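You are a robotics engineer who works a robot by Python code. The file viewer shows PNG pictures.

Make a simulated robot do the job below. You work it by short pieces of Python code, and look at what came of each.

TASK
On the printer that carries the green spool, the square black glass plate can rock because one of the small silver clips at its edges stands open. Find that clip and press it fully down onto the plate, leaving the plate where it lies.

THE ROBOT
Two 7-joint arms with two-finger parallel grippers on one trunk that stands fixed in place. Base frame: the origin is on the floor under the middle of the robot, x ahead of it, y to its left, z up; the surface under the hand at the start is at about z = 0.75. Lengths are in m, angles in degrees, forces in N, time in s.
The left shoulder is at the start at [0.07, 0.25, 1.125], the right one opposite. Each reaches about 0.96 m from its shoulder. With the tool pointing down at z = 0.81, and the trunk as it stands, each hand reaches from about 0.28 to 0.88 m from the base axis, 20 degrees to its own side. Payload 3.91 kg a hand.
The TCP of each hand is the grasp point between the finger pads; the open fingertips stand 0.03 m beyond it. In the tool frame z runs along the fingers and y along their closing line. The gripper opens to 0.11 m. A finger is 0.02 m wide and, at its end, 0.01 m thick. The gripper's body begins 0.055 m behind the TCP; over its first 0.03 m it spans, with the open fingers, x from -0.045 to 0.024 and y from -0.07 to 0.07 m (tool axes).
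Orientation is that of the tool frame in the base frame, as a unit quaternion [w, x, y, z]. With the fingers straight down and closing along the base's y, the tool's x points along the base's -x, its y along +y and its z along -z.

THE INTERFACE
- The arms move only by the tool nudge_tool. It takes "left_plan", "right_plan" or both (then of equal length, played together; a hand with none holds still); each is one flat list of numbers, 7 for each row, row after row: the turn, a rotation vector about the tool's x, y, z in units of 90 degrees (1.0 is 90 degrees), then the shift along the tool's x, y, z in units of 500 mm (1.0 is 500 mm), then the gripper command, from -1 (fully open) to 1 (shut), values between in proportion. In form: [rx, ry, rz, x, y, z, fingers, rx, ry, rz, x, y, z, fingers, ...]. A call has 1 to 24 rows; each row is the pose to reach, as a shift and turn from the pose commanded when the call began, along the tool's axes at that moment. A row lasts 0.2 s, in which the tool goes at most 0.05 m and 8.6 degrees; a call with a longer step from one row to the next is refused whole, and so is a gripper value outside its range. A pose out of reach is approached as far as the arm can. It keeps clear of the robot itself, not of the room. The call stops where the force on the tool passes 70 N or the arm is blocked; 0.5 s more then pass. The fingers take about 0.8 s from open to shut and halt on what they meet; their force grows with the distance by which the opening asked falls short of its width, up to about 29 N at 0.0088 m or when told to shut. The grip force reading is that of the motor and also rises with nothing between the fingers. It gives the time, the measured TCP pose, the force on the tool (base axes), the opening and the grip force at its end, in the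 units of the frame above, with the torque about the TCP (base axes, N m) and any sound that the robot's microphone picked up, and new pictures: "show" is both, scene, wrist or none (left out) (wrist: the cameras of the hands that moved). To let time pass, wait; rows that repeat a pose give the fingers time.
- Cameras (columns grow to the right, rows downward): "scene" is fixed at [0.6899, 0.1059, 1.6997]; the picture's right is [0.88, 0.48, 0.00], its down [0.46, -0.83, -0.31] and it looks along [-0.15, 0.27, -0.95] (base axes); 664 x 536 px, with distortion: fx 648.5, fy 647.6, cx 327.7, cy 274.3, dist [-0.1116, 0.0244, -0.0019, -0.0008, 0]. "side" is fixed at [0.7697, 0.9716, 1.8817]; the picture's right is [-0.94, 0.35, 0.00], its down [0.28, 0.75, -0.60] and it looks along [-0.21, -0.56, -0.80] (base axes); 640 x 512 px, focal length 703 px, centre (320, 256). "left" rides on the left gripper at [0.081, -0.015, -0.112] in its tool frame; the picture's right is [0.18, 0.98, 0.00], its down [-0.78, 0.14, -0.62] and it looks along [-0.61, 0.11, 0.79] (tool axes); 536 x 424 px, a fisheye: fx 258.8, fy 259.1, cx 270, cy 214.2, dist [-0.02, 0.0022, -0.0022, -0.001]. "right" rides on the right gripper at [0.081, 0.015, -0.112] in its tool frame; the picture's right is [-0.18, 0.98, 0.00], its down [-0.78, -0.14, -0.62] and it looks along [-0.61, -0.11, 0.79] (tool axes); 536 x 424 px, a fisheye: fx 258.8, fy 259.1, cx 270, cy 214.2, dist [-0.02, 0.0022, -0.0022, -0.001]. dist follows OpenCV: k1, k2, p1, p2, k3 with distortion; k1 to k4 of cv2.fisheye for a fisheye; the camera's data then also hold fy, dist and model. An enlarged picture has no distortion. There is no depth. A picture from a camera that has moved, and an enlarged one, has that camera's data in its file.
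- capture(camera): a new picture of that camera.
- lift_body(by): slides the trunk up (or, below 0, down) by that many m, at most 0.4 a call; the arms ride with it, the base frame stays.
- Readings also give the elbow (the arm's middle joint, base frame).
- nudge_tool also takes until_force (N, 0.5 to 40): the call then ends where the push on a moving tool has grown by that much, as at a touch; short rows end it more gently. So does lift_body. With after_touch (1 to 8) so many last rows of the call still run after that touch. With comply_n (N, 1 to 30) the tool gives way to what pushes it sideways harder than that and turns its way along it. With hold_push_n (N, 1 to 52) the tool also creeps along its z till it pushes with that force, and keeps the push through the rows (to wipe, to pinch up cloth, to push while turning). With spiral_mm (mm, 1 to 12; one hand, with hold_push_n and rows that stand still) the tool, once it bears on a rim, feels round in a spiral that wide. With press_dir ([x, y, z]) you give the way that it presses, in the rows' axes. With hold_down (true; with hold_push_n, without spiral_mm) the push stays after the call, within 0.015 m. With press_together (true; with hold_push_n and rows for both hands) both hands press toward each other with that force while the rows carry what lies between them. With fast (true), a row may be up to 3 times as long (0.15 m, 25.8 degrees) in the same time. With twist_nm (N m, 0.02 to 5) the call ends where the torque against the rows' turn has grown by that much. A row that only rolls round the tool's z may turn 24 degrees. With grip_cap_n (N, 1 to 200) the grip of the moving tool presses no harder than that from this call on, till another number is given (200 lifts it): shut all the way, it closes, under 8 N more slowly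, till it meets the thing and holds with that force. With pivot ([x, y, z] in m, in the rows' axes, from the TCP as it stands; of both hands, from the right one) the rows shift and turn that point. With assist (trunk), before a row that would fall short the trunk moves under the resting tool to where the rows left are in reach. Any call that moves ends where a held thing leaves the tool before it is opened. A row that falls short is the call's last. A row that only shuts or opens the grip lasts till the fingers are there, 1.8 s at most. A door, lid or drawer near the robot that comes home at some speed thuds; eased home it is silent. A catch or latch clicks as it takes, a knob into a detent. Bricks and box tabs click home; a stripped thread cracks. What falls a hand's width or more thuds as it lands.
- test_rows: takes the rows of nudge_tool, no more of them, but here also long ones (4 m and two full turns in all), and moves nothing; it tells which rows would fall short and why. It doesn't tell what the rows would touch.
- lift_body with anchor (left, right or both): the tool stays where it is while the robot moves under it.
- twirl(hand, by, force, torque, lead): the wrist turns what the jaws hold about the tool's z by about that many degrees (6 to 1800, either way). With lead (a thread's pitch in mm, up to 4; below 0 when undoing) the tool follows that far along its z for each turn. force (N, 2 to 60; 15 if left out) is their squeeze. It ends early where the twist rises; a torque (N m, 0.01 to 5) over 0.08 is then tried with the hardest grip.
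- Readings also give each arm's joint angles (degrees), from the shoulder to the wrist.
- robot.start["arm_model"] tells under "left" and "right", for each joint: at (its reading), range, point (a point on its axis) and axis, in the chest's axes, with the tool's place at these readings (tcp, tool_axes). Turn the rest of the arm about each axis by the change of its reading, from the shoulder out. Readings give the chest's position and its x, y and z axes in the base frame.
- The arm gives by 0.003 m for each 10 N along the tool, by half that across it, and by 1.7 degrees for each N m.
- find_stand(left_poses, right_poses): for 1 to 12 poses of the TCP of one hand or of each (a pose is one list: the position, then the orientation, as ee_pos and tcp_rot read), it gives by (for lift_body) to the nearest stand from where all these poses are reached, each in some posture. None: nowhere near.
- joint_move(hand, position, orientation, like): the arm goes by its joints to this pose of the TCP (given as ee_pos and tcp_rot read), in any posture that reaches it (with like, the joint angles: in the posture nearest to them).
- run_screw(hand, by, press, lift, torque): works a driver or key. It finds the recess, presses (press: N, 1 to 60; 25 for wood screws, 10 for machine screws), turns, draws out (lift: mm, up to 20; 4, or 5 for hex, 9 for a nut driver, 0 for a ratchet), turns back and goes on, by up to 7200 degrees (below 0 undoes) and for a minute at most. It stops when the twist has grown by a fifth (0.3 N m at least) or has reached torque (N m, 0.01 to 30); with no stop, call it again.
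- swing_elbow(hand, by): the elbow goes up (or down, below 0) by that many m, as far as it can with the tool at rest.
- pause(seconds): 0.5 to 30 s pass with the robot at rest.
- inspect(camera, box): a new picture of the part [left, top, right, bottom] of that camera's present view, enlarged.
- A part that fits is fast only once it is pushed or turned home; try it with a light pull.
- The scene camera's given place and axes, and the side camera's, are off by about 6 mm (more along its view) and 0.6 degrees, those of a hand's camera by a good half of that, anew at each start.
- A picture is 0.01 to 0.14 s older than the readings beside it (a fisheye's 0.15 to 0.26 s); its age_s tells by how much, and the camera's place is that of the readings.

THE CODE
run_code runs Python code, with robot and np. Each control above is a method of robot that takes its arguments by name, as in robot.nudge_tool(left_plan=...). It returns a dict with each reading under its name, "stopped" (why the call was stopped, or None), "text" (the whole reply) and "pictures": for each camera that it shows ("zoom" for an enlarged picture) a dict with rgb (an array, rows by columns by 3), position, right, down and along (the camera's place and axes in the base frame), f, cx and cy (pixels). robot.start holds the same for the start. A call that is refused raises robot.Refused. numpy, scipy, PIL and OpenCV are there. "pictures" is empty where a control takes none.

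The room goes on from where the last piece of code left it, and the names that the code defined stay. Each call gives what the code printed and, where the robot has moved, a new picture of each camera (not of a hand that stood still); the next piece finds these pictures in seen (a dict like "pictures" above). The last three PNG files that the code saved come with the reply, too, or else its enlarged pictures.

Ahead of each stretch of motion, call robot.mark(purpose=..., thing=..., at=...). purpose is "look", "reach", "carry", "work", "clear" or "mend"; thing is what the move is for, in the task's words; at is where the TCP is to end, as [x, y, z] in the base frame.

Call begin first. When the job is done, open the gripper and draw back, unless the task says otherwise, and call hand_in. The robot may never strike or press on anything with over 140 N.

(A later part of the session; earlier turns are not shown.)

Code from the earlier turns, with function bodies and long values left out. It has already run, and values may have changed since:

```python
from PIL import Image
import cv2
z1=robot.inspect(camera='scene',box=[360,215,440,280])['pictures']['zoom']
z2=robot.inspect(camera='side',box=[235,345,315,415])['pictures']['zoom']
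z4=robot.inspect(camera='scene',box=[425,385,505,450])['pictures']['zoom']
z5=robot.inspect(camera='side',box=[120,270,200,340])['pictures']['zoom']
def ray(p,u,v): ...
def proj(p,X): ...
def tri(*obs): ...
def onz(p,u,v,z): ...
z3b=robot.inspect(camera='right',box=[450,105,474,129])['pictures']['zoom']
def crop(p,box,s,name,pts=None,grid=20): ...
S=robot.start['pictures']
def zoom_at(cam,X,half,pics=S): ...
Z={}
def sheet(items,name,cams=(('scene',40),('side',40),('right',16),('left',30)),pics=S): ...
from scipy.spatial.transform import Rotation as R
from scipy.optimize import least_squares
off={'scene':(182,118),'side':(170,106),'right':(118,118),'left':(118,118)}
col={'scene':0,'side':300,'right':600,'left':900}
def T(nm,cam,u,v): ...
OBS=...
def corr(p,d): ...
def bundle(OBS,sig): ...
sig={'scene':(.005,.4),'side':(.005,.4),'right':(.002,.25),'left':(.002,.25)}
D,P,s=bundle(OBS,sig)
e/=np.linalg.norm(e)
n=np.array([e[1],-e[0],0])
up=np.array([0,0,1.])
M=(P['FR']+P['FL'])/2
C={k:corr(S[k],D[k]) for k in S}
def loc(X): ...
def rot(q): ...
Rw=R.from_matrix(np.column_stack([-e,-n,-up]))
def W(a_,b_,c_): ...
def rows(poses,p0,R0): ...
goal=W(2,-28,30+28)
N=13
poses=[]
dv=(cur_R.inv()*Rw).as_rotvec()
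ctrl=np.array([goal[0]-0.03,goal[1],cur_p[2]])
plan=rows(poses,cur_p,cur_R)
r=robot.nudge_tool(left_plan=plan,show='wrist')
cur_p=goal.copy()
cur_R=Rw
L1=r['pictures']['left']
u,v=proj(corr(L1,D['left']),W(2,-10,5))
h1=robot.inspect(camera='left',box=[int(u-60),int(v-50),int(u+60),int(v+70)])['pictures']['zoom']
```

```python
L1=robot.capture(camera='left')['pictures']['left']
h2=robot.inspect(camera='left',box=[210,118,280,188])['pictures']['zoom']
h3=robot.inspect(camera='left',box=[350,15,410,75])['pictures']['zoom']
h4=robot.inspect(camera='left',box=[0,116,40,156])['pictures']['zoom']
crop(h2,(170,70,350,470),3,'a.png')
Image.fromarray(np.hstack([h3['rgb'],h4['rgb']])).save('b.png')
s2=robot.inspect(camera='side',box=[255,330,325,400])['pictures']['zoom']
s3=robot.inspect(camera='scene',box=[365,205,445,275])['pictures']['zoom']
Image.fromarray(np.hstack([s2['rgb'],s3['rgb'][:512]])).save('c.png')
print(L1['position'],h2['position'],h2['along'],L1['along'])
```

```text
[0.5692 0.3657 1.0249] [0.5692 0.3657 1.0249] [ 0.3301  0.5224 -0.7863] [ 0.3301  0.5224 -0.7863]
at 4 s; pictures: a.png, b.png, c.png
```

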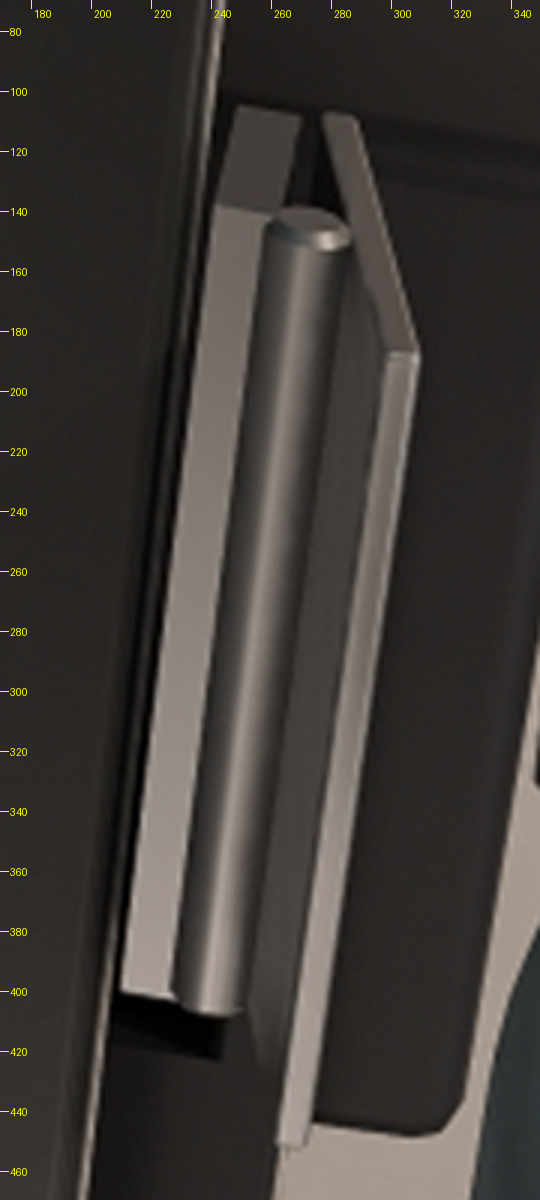

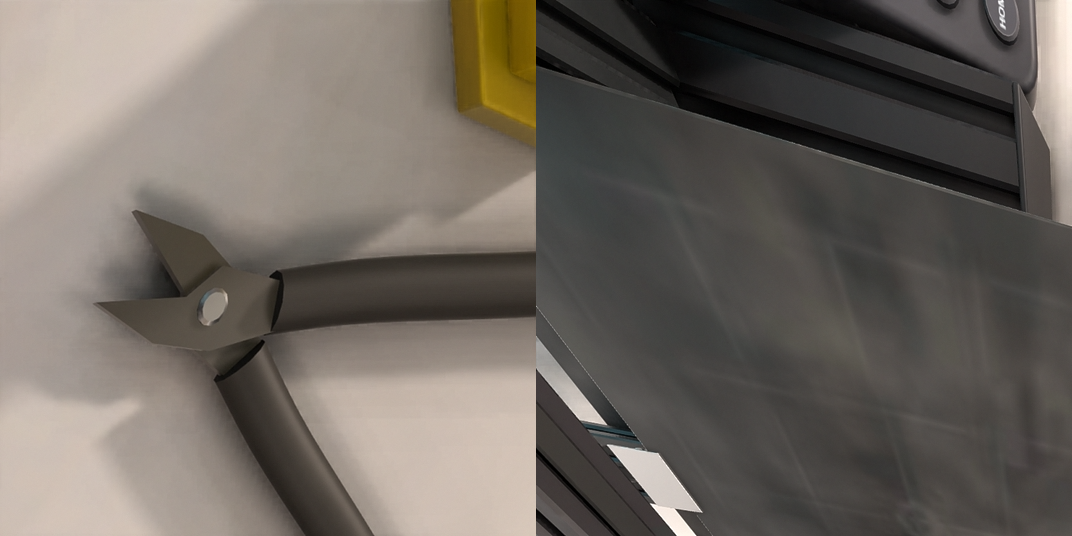

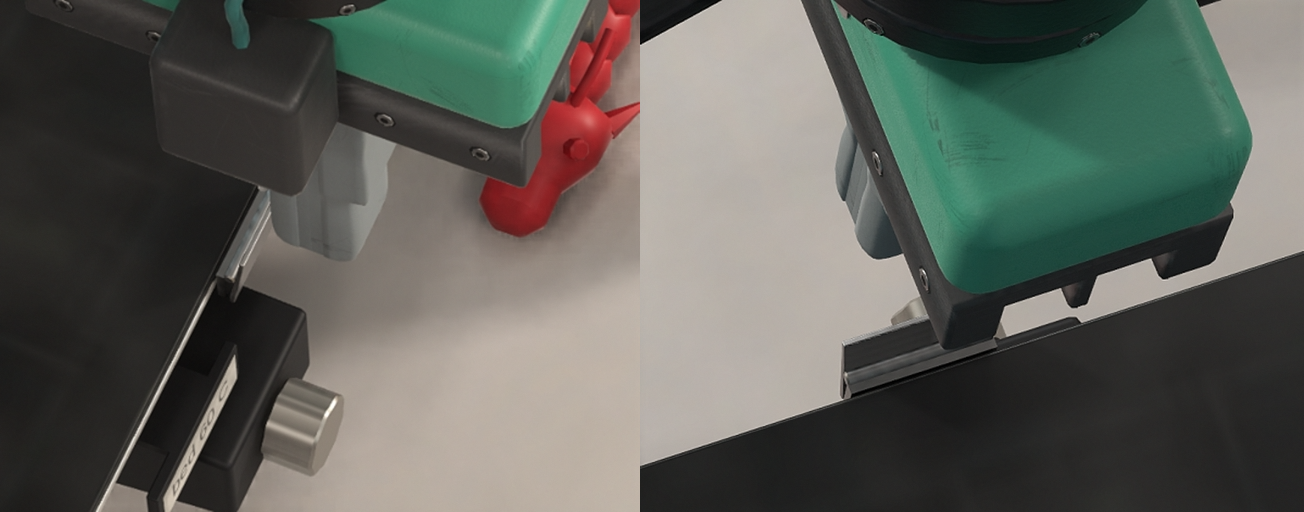

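```python
def corr(p,d):
    q=dict(p);A=np.column_stack([p['right'],p['down'],p['along']])
    q['position']=p['position']+A@d[:3]
    B=A@R.from_rotvec(d[3:]).as_matrix()
    q['right'],q['down'],q['along']=B.T
    return q
OBS2=OBS+[('tL','left',h2,303.5,187),('tR','left',h2,266.5,451),('bL','left',h2,241.5,138),('bR','left',h2,209.5,400),('hL','left',h2,271.5,145),('aL','left',h2,282.5,107.5),('piv','left',h3,214.5,306),('rc1','left',h4,607-536,445)]
D,P,s=bundle(OBS2,sig)
print(np.round(s.fun,1))
for c_ in D: print(c_,D[c_][:3],np.degrees(D[c_][3:]))
print('old frame');
for k in P: print(k,P[k],loc(P[k]))
e=P['FR']-P['FL'];print(np.linalg.norm(e));e[2]=0;e/=np.linalg.norm(e);n=np.array([e[1],-e[0],0])
M=(P['FR']+P['FL'])/2;print(M,e)
for k in P: print(k,loc(P[k]))
pm=np.array(r['left_ee_pos']);Rm=rot(r['left_tcp_rot']);print('tcp',loc(pm))
def tipbox(pm,Rm): return [pm+Rm.apply([x,y,z]) for x in(-.01,.01) for y in(-.01,0,.01) for z in (.03,)]
for p,cam,nm,box in((h1,'left','a.png',(280,220,520,440)),(s2,'side','b.png',(200,120,420,320)),(s3,'scene','c.png',(150,100,370,320))):
    crop(p,box,3,nm,[proj(corr(p,D[cam]),X) for X in tipbox(pm,Rm)])
```

```text
[-0.2  0.1  0.4  0.   0.1  0.3 -0.3 -0.1 -0.3  0.1 -0.   0.  -0.3 -0.4
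  0.2 -0.  -0.1  0.3  0.3 -0.1 -0.2 -0.2 -0.  -0.3  0.1 -0.1 -0.6 -0.2
  0.3 -0.3 -0.1 -0.2  0.2  0.4 -0.5 -0.2  0.1  1.   0.2  0.4 -0.1  0.1
  0.3  0.1  0.1  0.2  0.1 -0.1  0.  -0.  -0.1  0.3  0.2  0.2  0.2 -0.3
  0.2 -0.4 -0.3 -0.   0.1  0.1 -0.2 -0.2  0.8 -0.1 -0.1 -0.1 -0.2  0.
 -0.1  0.1  0.   0.2  0.1 -0.1 -0.  -0.2  0.1 -0.2  0.   0.  -0.3  0.1
  0.  -0.2 -0.2  0.3  0.1  0.  -0.1 -0.   0.2 -0.4  0.1  1.2  1.2  0.4
 -0.2  1.3  0.7 -0.3  1.7  0.8  0.2 -0.  -0.2 -0.5 -3.   0.   0.6 -0.9
 -0.5 -0.2 -0.4 -0.1  0.7 -0.8 -0.1]
scene [0.0005 0.006  0.0062] [ 0.1479 -0.0922  0.5353]
side [ 0.0033 -0.0013  0.0085] [ 0.3345  0.0793 -0.0019]
right [-0.0005 -0.0011 -0.0061] [ 0.0092  0.1407 -0.2317]
left [-0.0009 -0.0004 -0.0007] [-0.0339  0.1671 -0.2044]
old frame
FL [0.549  0.3287 0.8578] [-121.7   -2.6    5.2]
FR [0.7082 0.5005 0.8579] [112.6  -3.    5.4]
aL [0.6172 0.4089 0.8473] [-16.5  -7.3  -5.3]
bL [0.6195 0.4067 0.8574] [-16.5  -4.    4.8]
bR [0.6387 0.4271 0.8575] [11.5 -4.   5. ]
hL [0.6175 0.4087 0.8575] [-16.4  -6.9   4.9]
hR [0.6364 0.4289 0.8573] [11.3 -6.8  4.8]
knob [0.5483 0.1988 0.8031] [-217.2   85.4  -49.4]
piv [0.4703 0.4139 0.7561] [-112.9 -118.3  -96.4]
rc1 [0.802  0.2371 0.8599] [-16.4 245.    7.4]
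riv [0.3197 0.3826 0.7618] [-238.3 -207.2  -90.7]
scr [0.4264 0.3209 0.7553] [-210.8  -87.1  -97.3]
tL [0.6147 0.4111 0.8663] [-16.5 -10.6  13.7]
tR [0.6337 0.4315 0.8662] [ 11.4 -10.6  13.7]
0.23421638112953297
[0.6286 0.4146 0.8578] [0.6797 0.7335 0.    ]
FL [-117.1   -0.    -0.1]
FR [117.1  -0.    0.1]
aL [-11.9  -4.5 -10.6]
bL [-12.   -1.3  -0.5]
bR [16.  -1.1 -0.3]
hL [-11.8  -4.1  -0.4]
hR [15.8 -4.  -0.5]
knob [-212.8   87.8  -54.7]
piv [-108.1 -115.7 -101.7]
rc1 [-12.3 247.8   2.1]
riv [-233.4 -204.8  -96. ]
scr [-206.1  -84.7 -102.5]
tL [-12.   -7.8   8.4]
tR [15.9 -7.8  8.4]
tcp [  4.8 -25.6  55.3]
at 4 s; pictures: a.png, b.png, c.png
```

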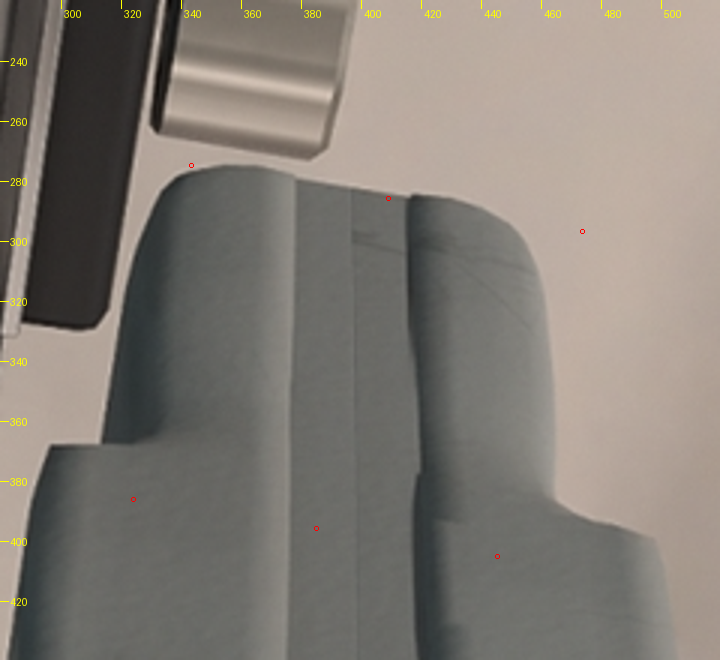

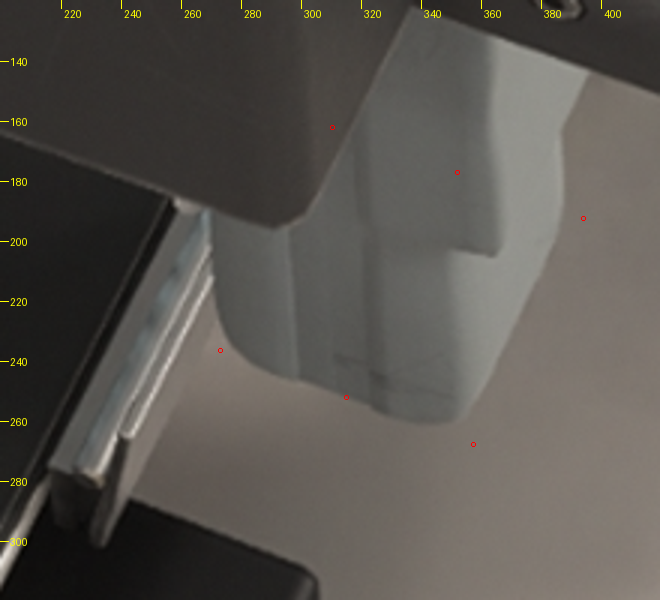

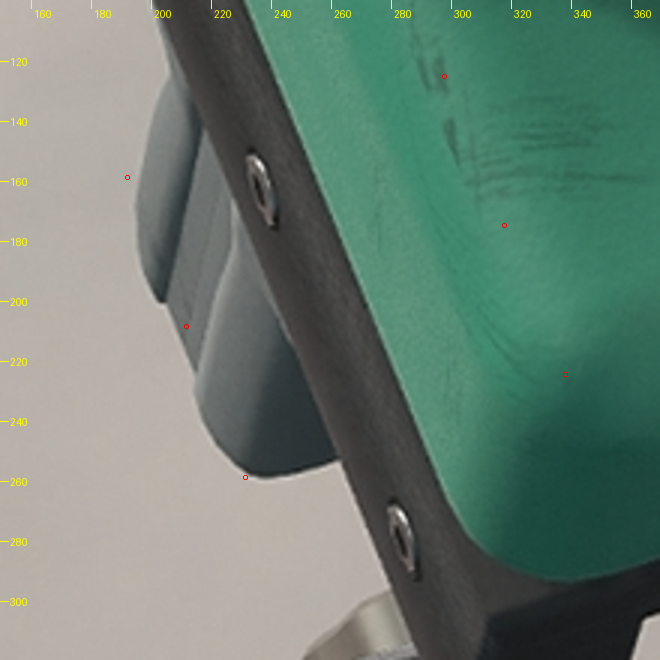

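```python
FIX=[('left',h1,pm+Rm.apply([.01,0,.03]),396.5,282),('scene',s3,pm+Rm.apply([.01,0,.03]),209.5,211.5),('side',s2,pm+Rm.apply([-.01,0,.03]),311.5,250)]
def bundle2(OBS,sig,FIX):
    cams=list(sig);names=sorted({o[0] for o in OBS})
    X0=[P[n_] for n_ in names]
    def unpack(x): return {c:x[6*i:6*i+6] for i,c in enumerate(cams)},{n:x[6*len(cams)+3*i:][:3] for i,n in enumerate(names)}
    def res(x):
        D,P=unpack(x);r=[]
        for n,c,p,u,v in OBS: r+=list((proj(corr(p,D[c]),P[n])-[u,v])/1.)
        for c,p,X,u,v in FIX: r+=list((proj(corr(p,D[c]),X)-[u,v])/1.5)
        for c in cams: r+=list(D[c][:3]/sig[c][0])+list(D[c][3:]/np.radians(sig[c][1]))
        r.append((P['FL'][2]-P['FR'][2])/0.001)
        return np.array(r)
    s=least_squares(res,np.r_[np.zeros(6*len(cams)),np.ravel(X0)],x_scale=0.001)
    return unpack(s.x)+(s,)
sig2={'scene':(.006,.4),'side':(.006,.4),'right':(.003,.3),'left':(.003,.3)}
D,P,s=bundle2(OBS2,sig2,FIX)
print(np.round(s.fun,1))
for c_ in D: print(c_,D[c_][:3],np.degrees(D[c_][3:]))
e=P['FR']-P['FL'];print(np.linalg.norm(e));e[2]=0;e/=np.linalg.norm(e);n=np.array([e[1],-e[0],0])
M=(P['FR']+P['FL'])/2;print(M,e)
for k in P: print(k,loc(P[k]))
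print('tcp',loc(pm),'cmd',loc(cur_p))
print(Rm.as_matrix(),cur_R.as_matrix())
print(robot.capture(camera='left')['text'])
```

```text
[-0.5  0.1  0.4  0.2  0.2  0.4 -0.3 -0.4 -0.3  0.1 -0.2  0.1 -0.5  0.
  0.4 -0.2 -0.   0.3  0.5 -0.2 -0.3 -0.3 -0.1 -0.4  0.3 -0.2 -0.6 -0.3
  0.2 -0.5 -0.5 -0.2  0.   0.5 -0.4 -0.1  0.2  0.9  0.2  0.2 -0.1  0.3
  0.5  0.   0.  -0.   0.2  0.1  0.  -0.1 -0.3  0.2  0.3  0.4  0.3 -0.5
  0.1 -0.8 -0.4  0.1 -0.1 -0.1 -0.4 -0.4  1.2 -0.  -0.2 -0.1 -0.3  0.1
 -0.3  0.1 -0.1  0.3  0.3 -0.1  0.  -0.5 -0.1 -0.4 -0.2 -0.  -0.6  0.2
 -0.2 -0.4 -0.6  0.4  0.1  0.1 -0.1  0.3  0.4 -0.6  3.1  0.3  1.6  2.
 -0.8 -0.8  0.2  1.   1.7  0.6 -0.3  1.2  0.9  0.   2.   0.9  0.1 -0.1
  0.5 -0.8 -1.6  0.   0.7 -0.9  0.1  0.   0.1 -0.   0.5 -0.9 -0.3]
scene [0.0013 0.0062 0.0101] [ 0.2474 -0.1241  0.475 ]
side [0.0051 0.0002 0.0121] [ 0.3479  0.0289 -0.0208]
right [ 0.0014 -0.0023 -0.0049] [ 0.0072  0.2212 -0.2609]
left [0.0003 0.     0.0002] [-0.0025  0.1571 -0.2662]
0.23336131637390128
[0.6279 0.4157 0.8579] [0.6789 0.7343 0.    ]
FL [-116.7   -0.    -0.1]
FR [116.7  -0.    0.1]
aL [-11.8  -4.5 -10.6]
bL [-11.9  -1.3  -0.5]
bR [15.9 -1.1 -0.3]
hL [-11.8  -4.2  -0.4]
hR [15.8 -4.  -0.5]
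knob [-212.    87.4  -54.3]
piv [-107.7 -115.3 -101.3]
rc1 [-12.3 246.9   2.3]
riv [-232.4 -204.2  -95.6]
scr [-205.2  -84.4 -102. ]
tL [-11.9  -7.8   8.4]
tR [15.9 -7.8  8.3]
tcp [  4.5 -24.3  55.2] cmd [  6.3 -23.9  52.7]
[[-0.6803 -0.7329 -0.0008]
 [-0.7329  0.6803  0.0018]
 [-0.0008  0.0018 -1.    ]] [[-0.6811 -0.7322  0.    ]
 [-0.7322  0.6811  0.    ]
 [ 0.     -0.     -1.    ]]
taken
at 4 s; pictures: none, as the robot has not moved
```

```python
def go(pts,**kw):
    global r,pm,Rm
    plan=rows([(W(*q),Rm,1) for q in pts],pm,Rm)
    r=robot.nudge_tool(left_plan=plan,**kw)
    pm=np.array(r['left_ee_pos']);Rm=rot(r['left_tcp_rot'])
    F=np.array(r['left_wrist_force'])
    print('\n'.join(l for l in r['text'].split('\n') if not l.startswith(('right','chest','trunk'))))
    print('stopped',r['stopped'],'tcp',loc(pm),'F e,n,z',np.round([F@e,F@n,F[2]],1))
a0=loc(pm);a1=np.array([2,-22,34.3])
robot.mark(purpose='reach',thing='open silver clip',at=[float(x) for x in W(*a1)])
go([a0+(a1-a0)*t for t in (.2,.55,.85,1)])
h5=robot.inspect(camera='left',box=[195,125,315,245])['pictures']['zoom']
crop(h5,(0,0,536,536),2,'a.png',[proj(corr(h5,D['left']),P[k]) for k in('tL','tR','bL','bR','hL','aL')],grid=40)
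```

```text
t: 4.8
left_ee_pos: [0.6133, 0.4312, 0.8921]
left_tcp_rot: [-0.001, -0.4, 0.917, 0.001]
left_wrist_force: [-0.5, -0.1, -0.5]
left_ft_torque: [-0.01, -0.02, 0.02]
left_gripper_width: 0.0001
left_gripper_force: 19.9
left_joint angles: [-53.9, 133.9, 26.3, 90.7, 118.2, -57.2, 69.5]
left_elbow: [0.3104, 0.5322, 1.2759]
left joints allow a turn about the tool's z of: [240.0, -110.0]
stopped None tcp [  1.5 -21.2  34.2] F e,n,z [-0.4 -0.3 -0.5]
at 5 s; pictures: scene, left, side, a.png
```

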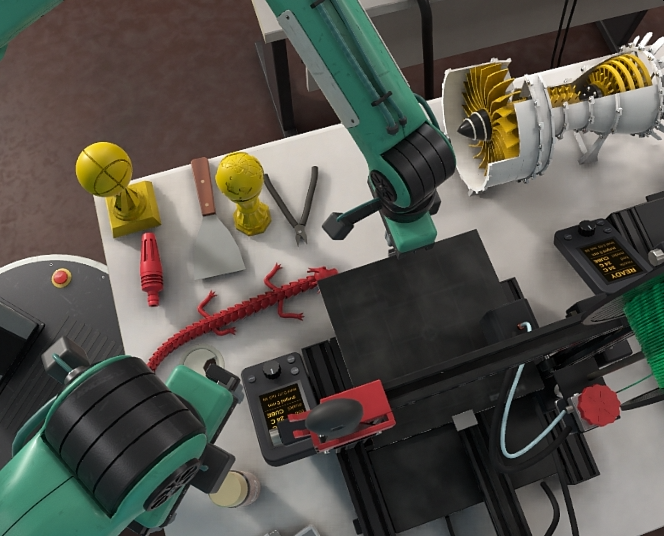

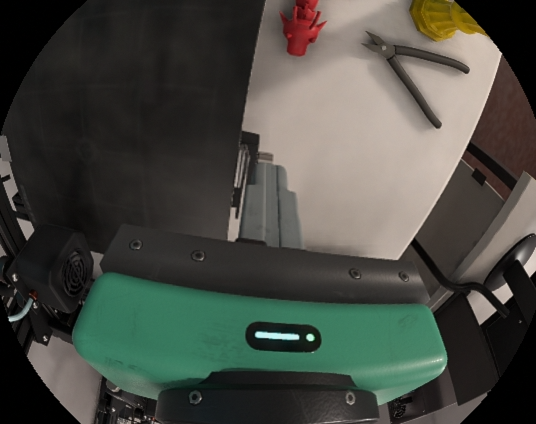

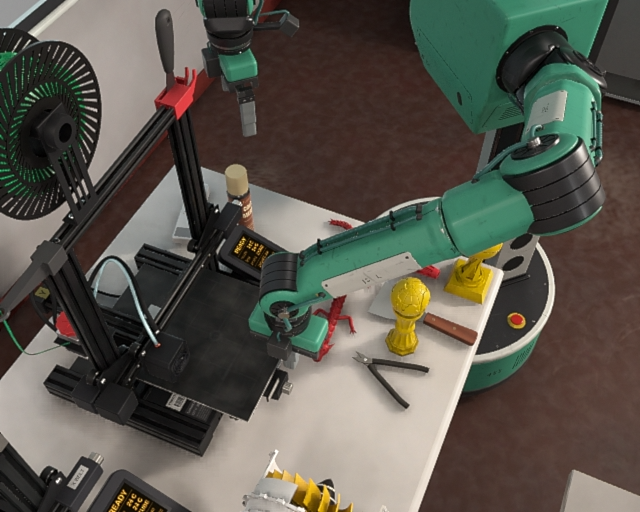

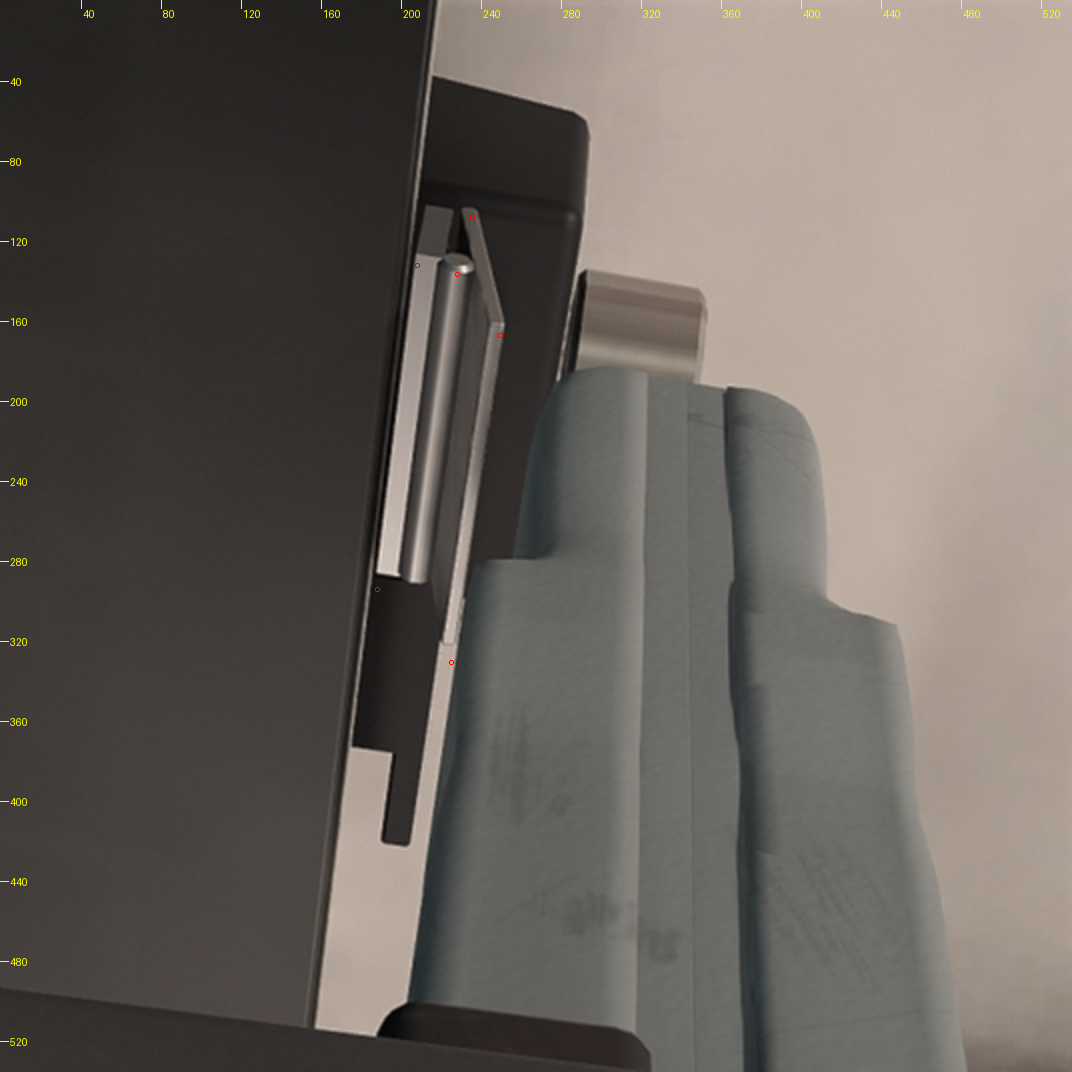

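```python
h6=robot.inspect(camera='left',box=[210,130,290,210])['pictures']['zoom']
print(h6['position'],h5['position'],h6['along'],h5['along'])
crop(h6,(120,60,420,460),3,'a.png',[proj(corr(h6,D['left']),P[k]) for k in('tL','tR','bL','bR','hL','aL')])
s4=robot.inspect(camera='side',box=[255,330,325,400])['pictures']['zoom']
crop(s4,(190,160,380,330),5,'b.png',[proj(corr(s4,D['side']),X) for X in tipbox(pm,Rm)+[P['tR'],P['bR']]])
```

```text
[0.5689 0.362  1.0036] [0.5689 0.362  1.0036] [ 0.3295  0.5215 -0.7871] [ 0.3295  0.5215 -0.7871]
at 5 s; pictures: a.png, b.png
```

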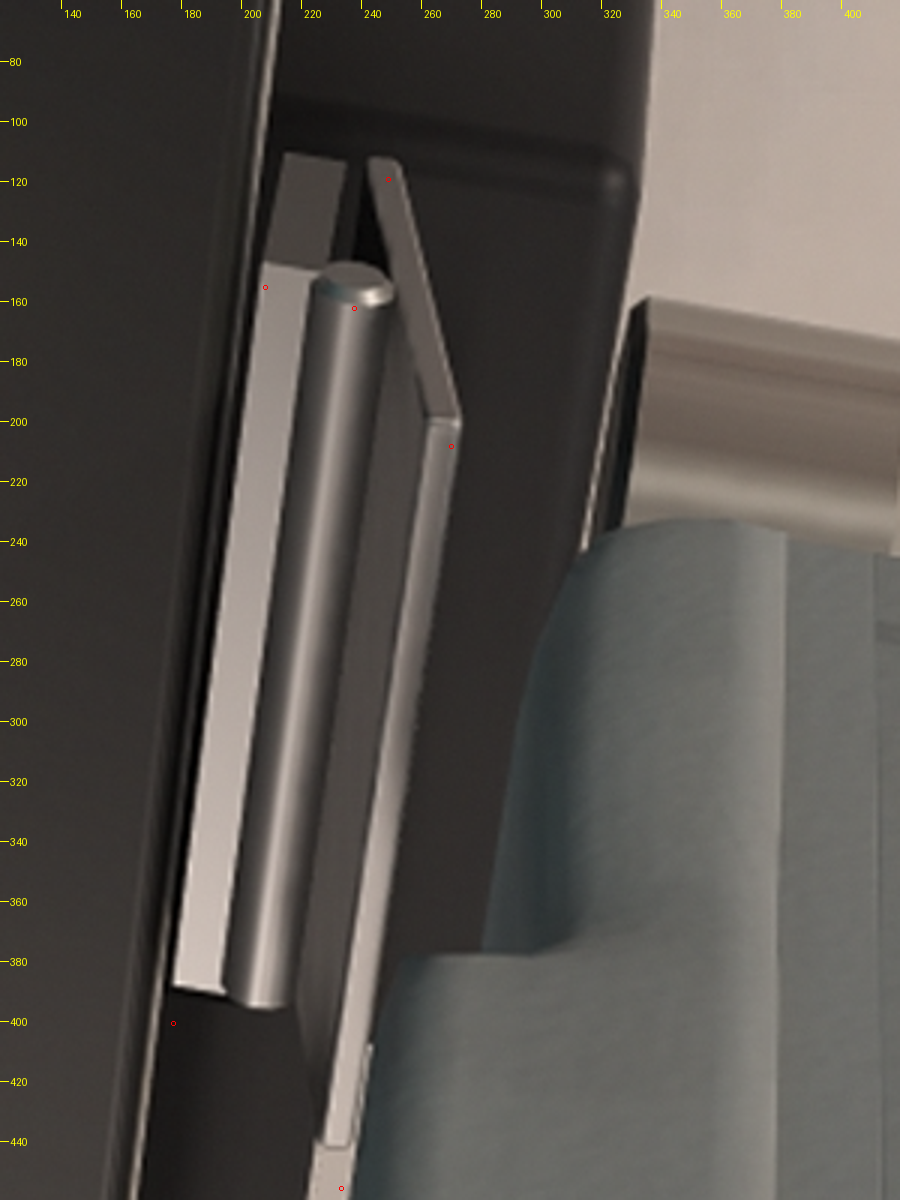

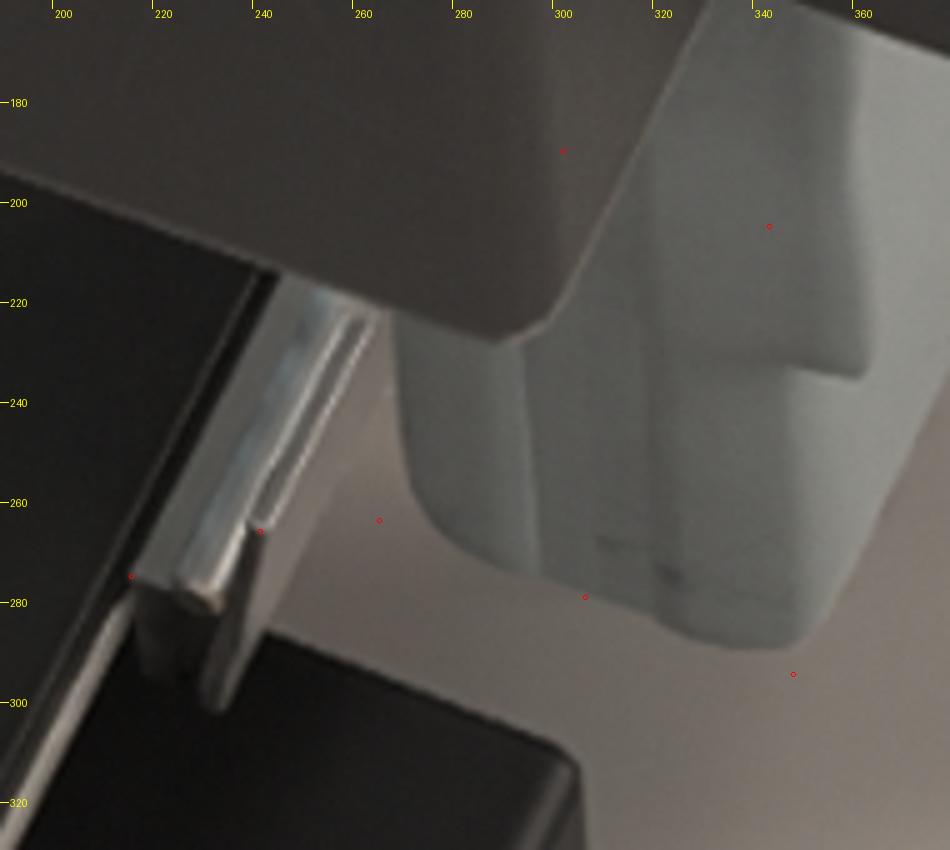

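```python
pm1=np.array([0.6131,0.4355,0.9131]);Rm1=rot([0.0,-0.4,0.917,0.001]);pm2=pm.copy();Rm2=Rm
h7=robot.inspect(camera='left',box=[355,20,415,80])['pictures']['zoom']
g=cv2.GaussianBlur(h7['rgb'].astype(np.float32).mean(2),(0,0),1);t_=cv2.GaussianBlur(h3['rgb'].astype(np.float32).mean(2),(0,0),1)[306-26:306+27,214-24:214+25]
_,mx,_,ml=cv2.minMaxLoc(cv2.matchTemplate(g,t_,cv2.TM_CCOEFF_NORMED));print(mx,ml)
O3=[o+((1 if any(o[2] is x for x in (h2,h3,h4)) else 0),) for o in OBS2]+[(k,'left',h6,u,v,2) for k,u,v in(('tL',267,199),('tR',231.5,441.5),('bL',207,146.5),('bR',177,388),('hL',237.5,154),('aL',247.5,112))]+[('piv','left',h7,ml[0]+24.5,ml[1]+26,2)]
F3=[('left',h1,1,.01,396.5,282),('scene',s3,1,.01,209.5,211.5),('side',s2,1,-.01,311.5,250),('side',s4,2,-.01,309,278.5)]
cams=list(sig2);names=sorted(P)
PM={1:(pm1,Rm1),2:(pm2,Rm2)}
def unpack(x):
    return {c:x[6*i:6*i+6] for i,c in enumerate(cams)},{1:x[24:30],2:x[30:36]},x[36:38],{n_:x[38+3*i:][:3] for i,n_ in enumerate(names)}
def mv(p,k,E):
    if k==0: return p
    q=dict(p);Rr=R.from_rotvec(E[k][3:]);q['position']=PM[k][0]+E[k][:3]+Rr.apply(p['position']-PM[k][0])
    for a_ in('right','down','along'): q[a_]=Rr.apply(np.array(p[a_]))
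    return q
def res(x):
    D,E,f,P=unpack(x);r=[]
    for n_,c,p,u,v,k in O3: r+=list((proj(mv(corr(p,D[c]),k,E),P[n_])-[u,v])/.6)
    for c,p,k,x_,u,v in F3:
        X=PM[k][0]+E[k][:3]+(R.from_rotvec(E[k][3:])*PM[k][1]).apply([x_+np.sign(x_)*f[0],0,.03+f[1]])
        r+=list((proj(mv(corr(p,D[c]),k if c=='left' else 0,E),X)-[u,v])/1.)
    for c in cams: r+=list(D[c][:3]/sig2[c][0])+list(D[c][3:]/np.radians(sig2[c][1]))
    for k in E: r+=list(E[k][:3]/.001)+list(E[k][3:]/np.radians(.15))
    r+=list(f/.0004)+[(P['FL'][2]-P['FR'][2])/.001,(P['rc1'][2]-P['FR'][2]-.0023)/.001]
    return np.array(r)
s=least_squares(res,np.r_[np.zeros(38),np.ravel([P[k] for k in names])],x_scale=.001)
D,E,f,P=unpack(s.x);print(np.round(s.fun,1),E,f)
e=P['FR']-P['FL'];print(np.linalg.norm(e));e[2]=0;e/=np.linalg.norm(e);n=np.array([e[1],-e[0],0])
M=(P['FR']+P['FL'])/2;print(M,e)
for k in ('tL','tR','hL'): print(k,loc(P[k]))
print('read',loc(pm2),'true',loc(pm2+E[2][:3]),'before',loc(pm1+E[1][:3]))
```

```text
0.9658254384994507 (199, 278)
[-0.8 -0.   0.2  0.4  0.2  0.6 -0.3 -0.4  0.   0.1 -0.3  0.5 -0.1  0.2
  0.6 -0.   0.1  0.4  1.  -0.5 -0.5 -0.4 -0.4 -0.8 -0.3  0.1  0.  -0.
  0.2  0.2 -0.8 -0.5 -0.7  0.5 -0.4 -0.1  0.3  0.7  0.3  0.6 -0.6 -0.
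  0.7  0.5  0.2  0.1  0.4  0.1 -0.   0.  -0.7  0.6  0.5  0.4  0.2 -0.9
  0.4 -1.5 -0.4  0.3 -0.2 -0.3 -0.5 -1.   2.3  0.1 -0.3 -0.2 -0.4  0.1
 -0.4  0.1 -0.1  0.3  0.5 -0.1  0.2 -0.6 -0.9  0.8 -0.3 -1.4 -0.8  0.7
  0.4 -2.1 -0.1  1.5  0.6  0.4 -0.8  0.2  0.6 -0.9  1.4 -1.4  0.2  1.4
  0.  -0.1 -0.9  1.4 -1.4 -0.9 -0.4 -0.2  0.7 -0.2  5.1  0.3  2.   2.9
 -1.6  1.7 -1.1 -3.3  0.2  1.3  1.3  0.6 -0.2  1.5  0.5 -0.   1.4  0.9
  0.3  0.4  0.1 -0.7 -1.8 -0.1  0.3 -0.6  0.  -0.  -0.5 -0.1  0.7 -0.5
  1.  -0.4 -1.2  1.  -1.5 -0.2  0.8 -0.3  1.5 -0.2  1.1  0.3  0.9 -0.
 -0.3  0.3] {1: array([ 0.001 , -0.0004, -0.0012,  0.0025, -0.0039, -0.0006]), 2: array([ 0.0008, -0.0003,  0.0015, -0.0005,  0.003 ,  0.0009])} [ 0.0004 -0.    ]
0.23417541869714514
[0.629  0.415  0.8567] [0.6809 0.7324 0.    ]
tL [-12.   -7.8   8.5]
tR [15.9 -7.8  8.3]
hL [-11.8  -4.2  -0.4]
read [  1.2 -22.5  35.4] true [  1.5 -21.8  36.9] before [  4.7 -24.6  55.1]
at 5 s; pictures: 053_zoom.png
```

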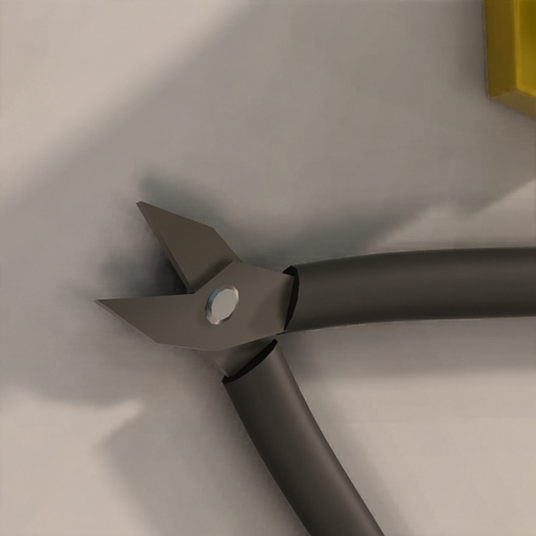

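```python
print(h6.get('age_s'),s4.get('age_s'),h2.get('age_s'))
r=robot.pause(seconds=0.5)
pm=np.array(r['left_ee_pos']);Rm=rot(r['left_tcp_rot']);print(r['t'],pm,loc(pm),r['left_tcp_rot'],r['left_wrist_force'])
h8=robot.inspect(camera='left',box=[210,130,290,210])['pictures']['zoom']
crop(h8,(120,60,420,480),3,'a.png',[proj(corr(h8,D['left']),P[k]) for k in('tL','tR','bL','bR','hL','aL')])
s5=robot.inspect(camera='side',box=[255,330,325,400])['pictures']['zoom']
crop(s5,(190,160,380,330),5,'b.png',[proj(corr(s5,D['side']),X) for X in tipbox(pm,Rm)+[P['tR'],P['bR']]])
```

```text
0.218 0.078 0.239
5.3 [0.6133 0.4311 0.8924] [  1.1 -22.4  35.7] [-0.001, -0.4, 0.917, 0.001] [-0.7, -0.4, 0.3]
at 5 s; pictures: scene, side, a.png, b.png
```

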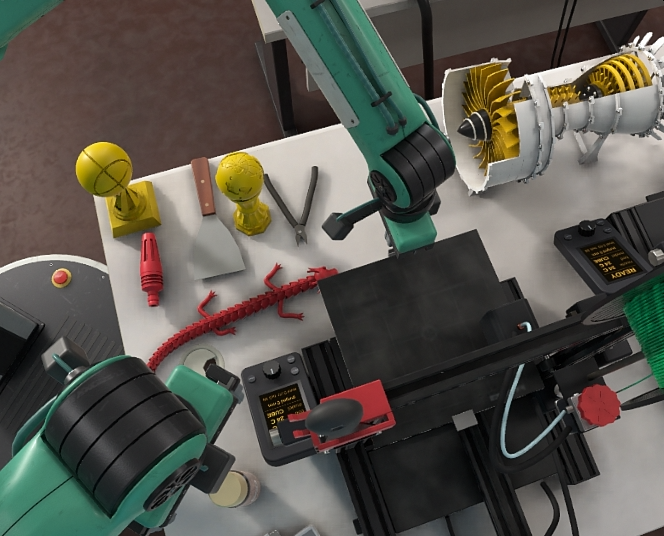

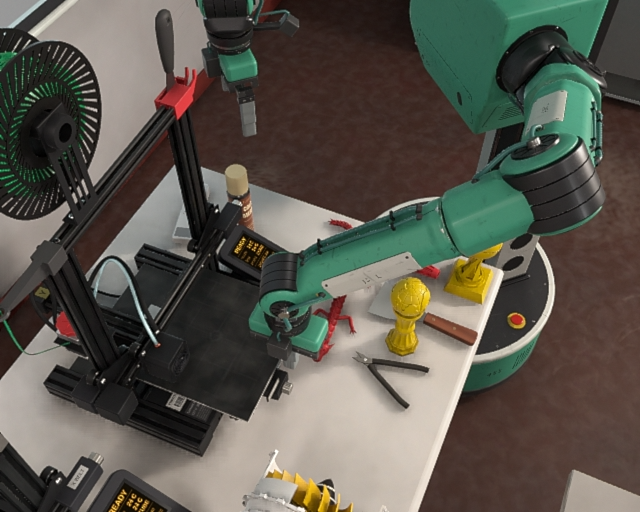

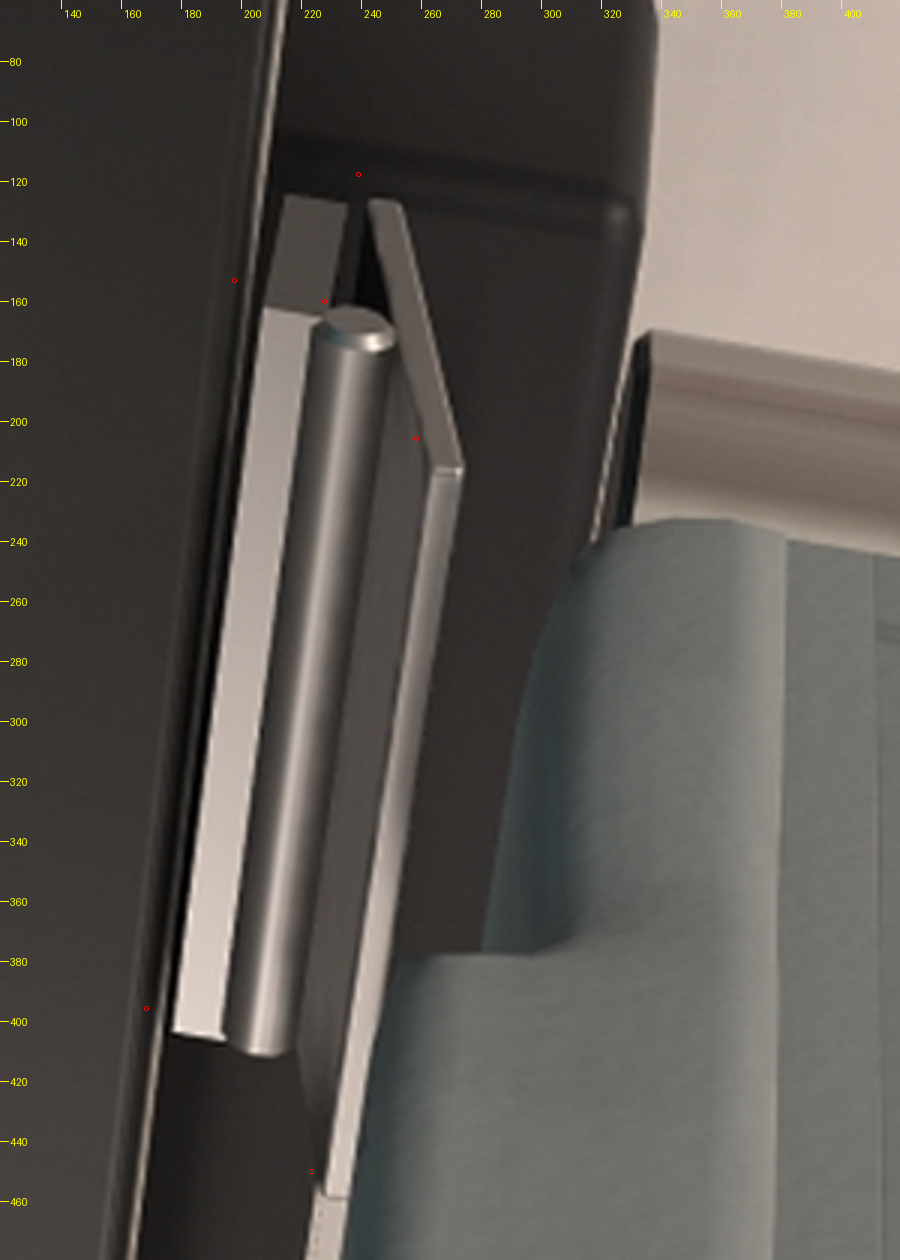

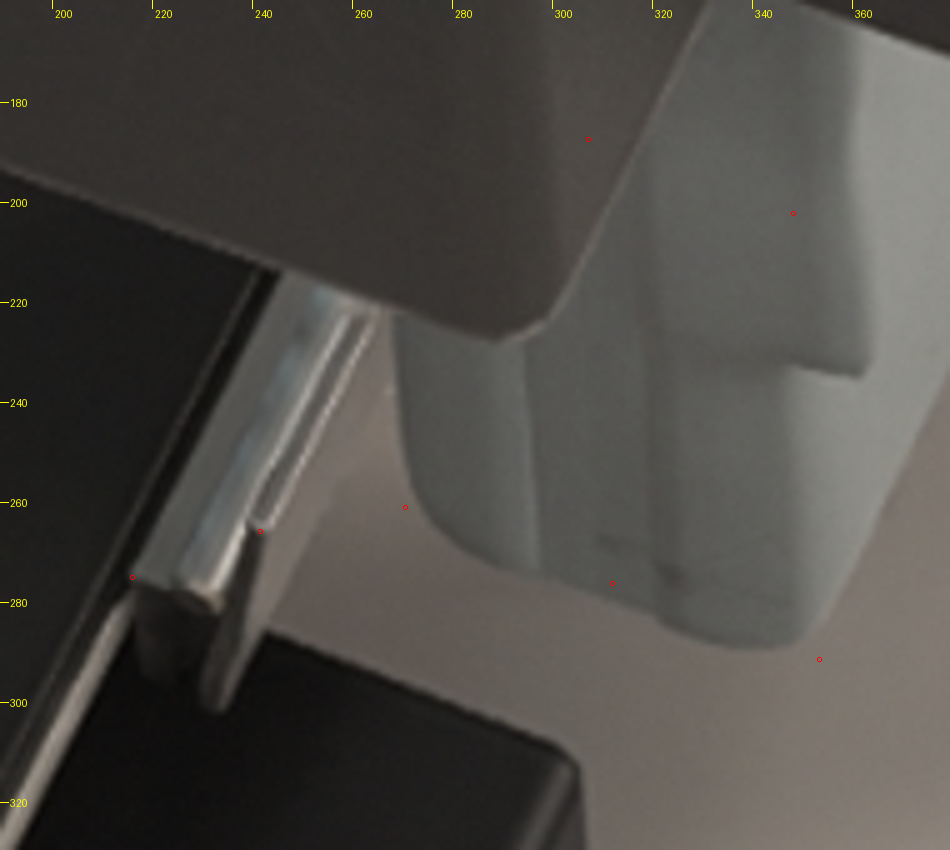

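```python
h7=robot.inspect(camera='left',box=[355,20,415,80])['pictures']['zoom']
g=cv2.GaussianBlur(h7['rgb'].astype(np.float32).mean(2),(0,0),1)
_,mx,_,ml=cv2.minMaxLoc(cv2.matchTemplate(g,t_,cv2.TM_CCOEFF_NORMED));print(mx,ml)
O3=[o for o in O3 if o[5]!=2]+[(k,'left',h8,u,v,2) for k,u,v in(('tL',268.5,215.5),('tR',232,458),('bL',207.5,162),('bR',177,403),('hL',238.5,169.5),('aL',248,126))]+[('piv','left',h7,ml[0]+24.5,ml[1]+26,2)]
PM[2]=(pm.copy(),Rm)
s=least_squares(res,np.r_[np.zeros(38),np.ravel([P[k] for k in names])],x_scale=.001)
D,E,f,P=unpack(s.x);print(np.round(s.fun,1),E,f)
e=P['FR']-P['FL'];print(np.linalg.norm(e));e[2]=0;e/=np.linalg.norm(e);n=np.array([e[1],-e[0],0])
M=(P['FR']+P['FL'])/2;print(M,e)
for k in ('tL','tR','hL'): print(k,loc(P[k]))
print('read',loc(pm),'true',loc(pm+E[2][:3]),'before',loc(pm1+E[1][:3]))
```

```text
0.9631112813949585 (205, 281)
[-0.8 -0.1  0.3  0.4  0.2  0.6 -0.3 -0.4  0.   0.1 -0.3  0.4 -0.1  0.1
  0.6 -0.   0.1  0.4  1.  -0.5 -0.4 -0.3 -0.4 -0.8 -0.3  0.2 -0.1 -0.2
  0.4  0.1 -0.8 -0.5 -0.6  0.6 -0.4 -0.1  0.2  0.7  0.2  0.5 -0.5  0.
  0.7  0.4  0.3  0.   0.4  0.1  0.   0.1 -0.7  0.6  0.5  0.4  0.2 -0.9
  0.4 -1.4 -0.5  0.3 -0.2 -0.4 -0.4 -1.   2.3  0.1 -0.3 -0.2 -0.4  0.1
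 -0.4  0.2 -0.1  0.4  0.5 -0.1  0.1 -0.6 -0.6  0.7 -0.3 -1.1 -0.9  0.8
  0.2 -2.2  0.   1.6  0.3  0.2 -0.7  0.1  0.6 -0.9  1.  -1.2  0.3  1.
  0.1 -0.2 -0.6  1.4 -1.6 -1.  -0.1 -0.   0.6 -0.1  5.   0.4  2.   2.9
 -1.6  1.4 -1.1 -3.   0.2  1.2  1.4  0.6 -0.2  1.4  0.6 -0.1  1.6  0.8
  0.2  0.3  0.2 -0.7 -1.8 -0.1  0.4 -0.6  0.  -0.1 -0.4 -0.5  0.7 -0.7
  1.1 -0.2 -0.4  0.6 -1.1 -0.3  0.6 -0.9  0.2  0.1  0.9  0.6  0.8 -0.
 -0.4  0.2] {1: array([ 0.0011, -0.0002, -0.0004,  0.0015, -0.003 , -0.0007]), 2: array([ 0.0006, -0.0009,  0.0002,  0.0003,  0.0023,  0.0016])} [ 0.0003 -0.    ]
0.23383943595619025
[0.629  0.4152 0.8576] [0.6805 0.7328 0.    ]
tL [-12.   -7.8   8.4]
tR [15.9 -7.8  8.3]
hL [-11.8  -4.2  -0.4]
read [  0.9 -22.3  34.8] true [  0.7 -21.3  35. ] before [  4.6 -24.5  55.1]
at 5 s; pictures: 058_zoom.png
```

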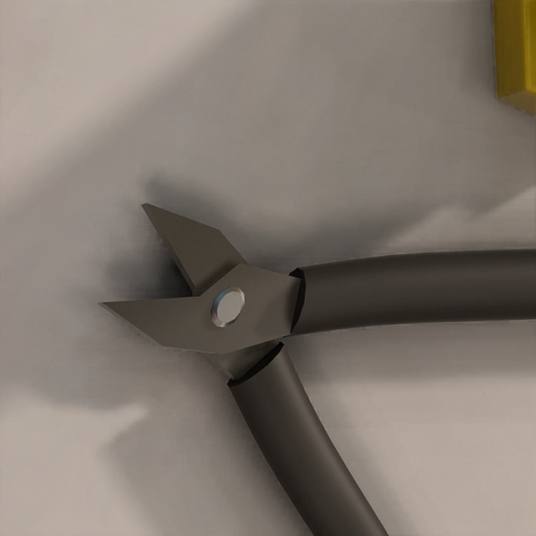

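```python
robot.mark(purpose='work',thing='open silver clip',at=[float(x) for x in W(1.8,6,35)])
go([(1.2,-20,34.4),(1.5,-17,34.4),(1.8,-14,34.8),(1.8,-11,35.3),(1.8,-8,35.3),(1.8,-4.5,35.1),(1.8,-1,35),(1.8,3,35),(1.8,6,35)],until_force=5)
h9=robot.inspect(camera='left',box=[220,115,340,235])['pictures']['zoom']
s6=robot.inspect(camera='side',box=[245,330,315,400])['pictures']['zoom']
```

```text
t: 6.8
left_ee_pos: [0.6201, 0.4267, 0.8903]
left_tcp_rot: [-0.003, -0.4, 0.916, 0.003]
left_wrist_force: [-0.4, 0.3, -0.1]
left_ft_torque: [0.0, 0.01, -0.01]
left_gripper_width: 0.0001
left_gripper_force: 19.8
left_joint angles: [-54.9, 134.8, 27.0, 89.6, 118.8, -57.4, 69.3]
left_elbow: [0.3168, 0.5286, 1.2775]
left joints allow a turn about the tool's z of: [240.0, -110.0]
stopped in row 5 (left hand): the force on the tool changed by as much as was asked; the commanded pose now lies on the row's line, as far along as the tool got
stopped stopped in row 5 (left hand): the force on the tool changed by as much as was asked; the commanded pose now lies on the row's line, as far along as the tool got tcp [  2.3 -14.3  32.7] F e,n,z [-0.1 -0.5 -0.1]
at 7 s; pictures: scene, left, side, 060_zoom.png, 061_zoom.png
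```

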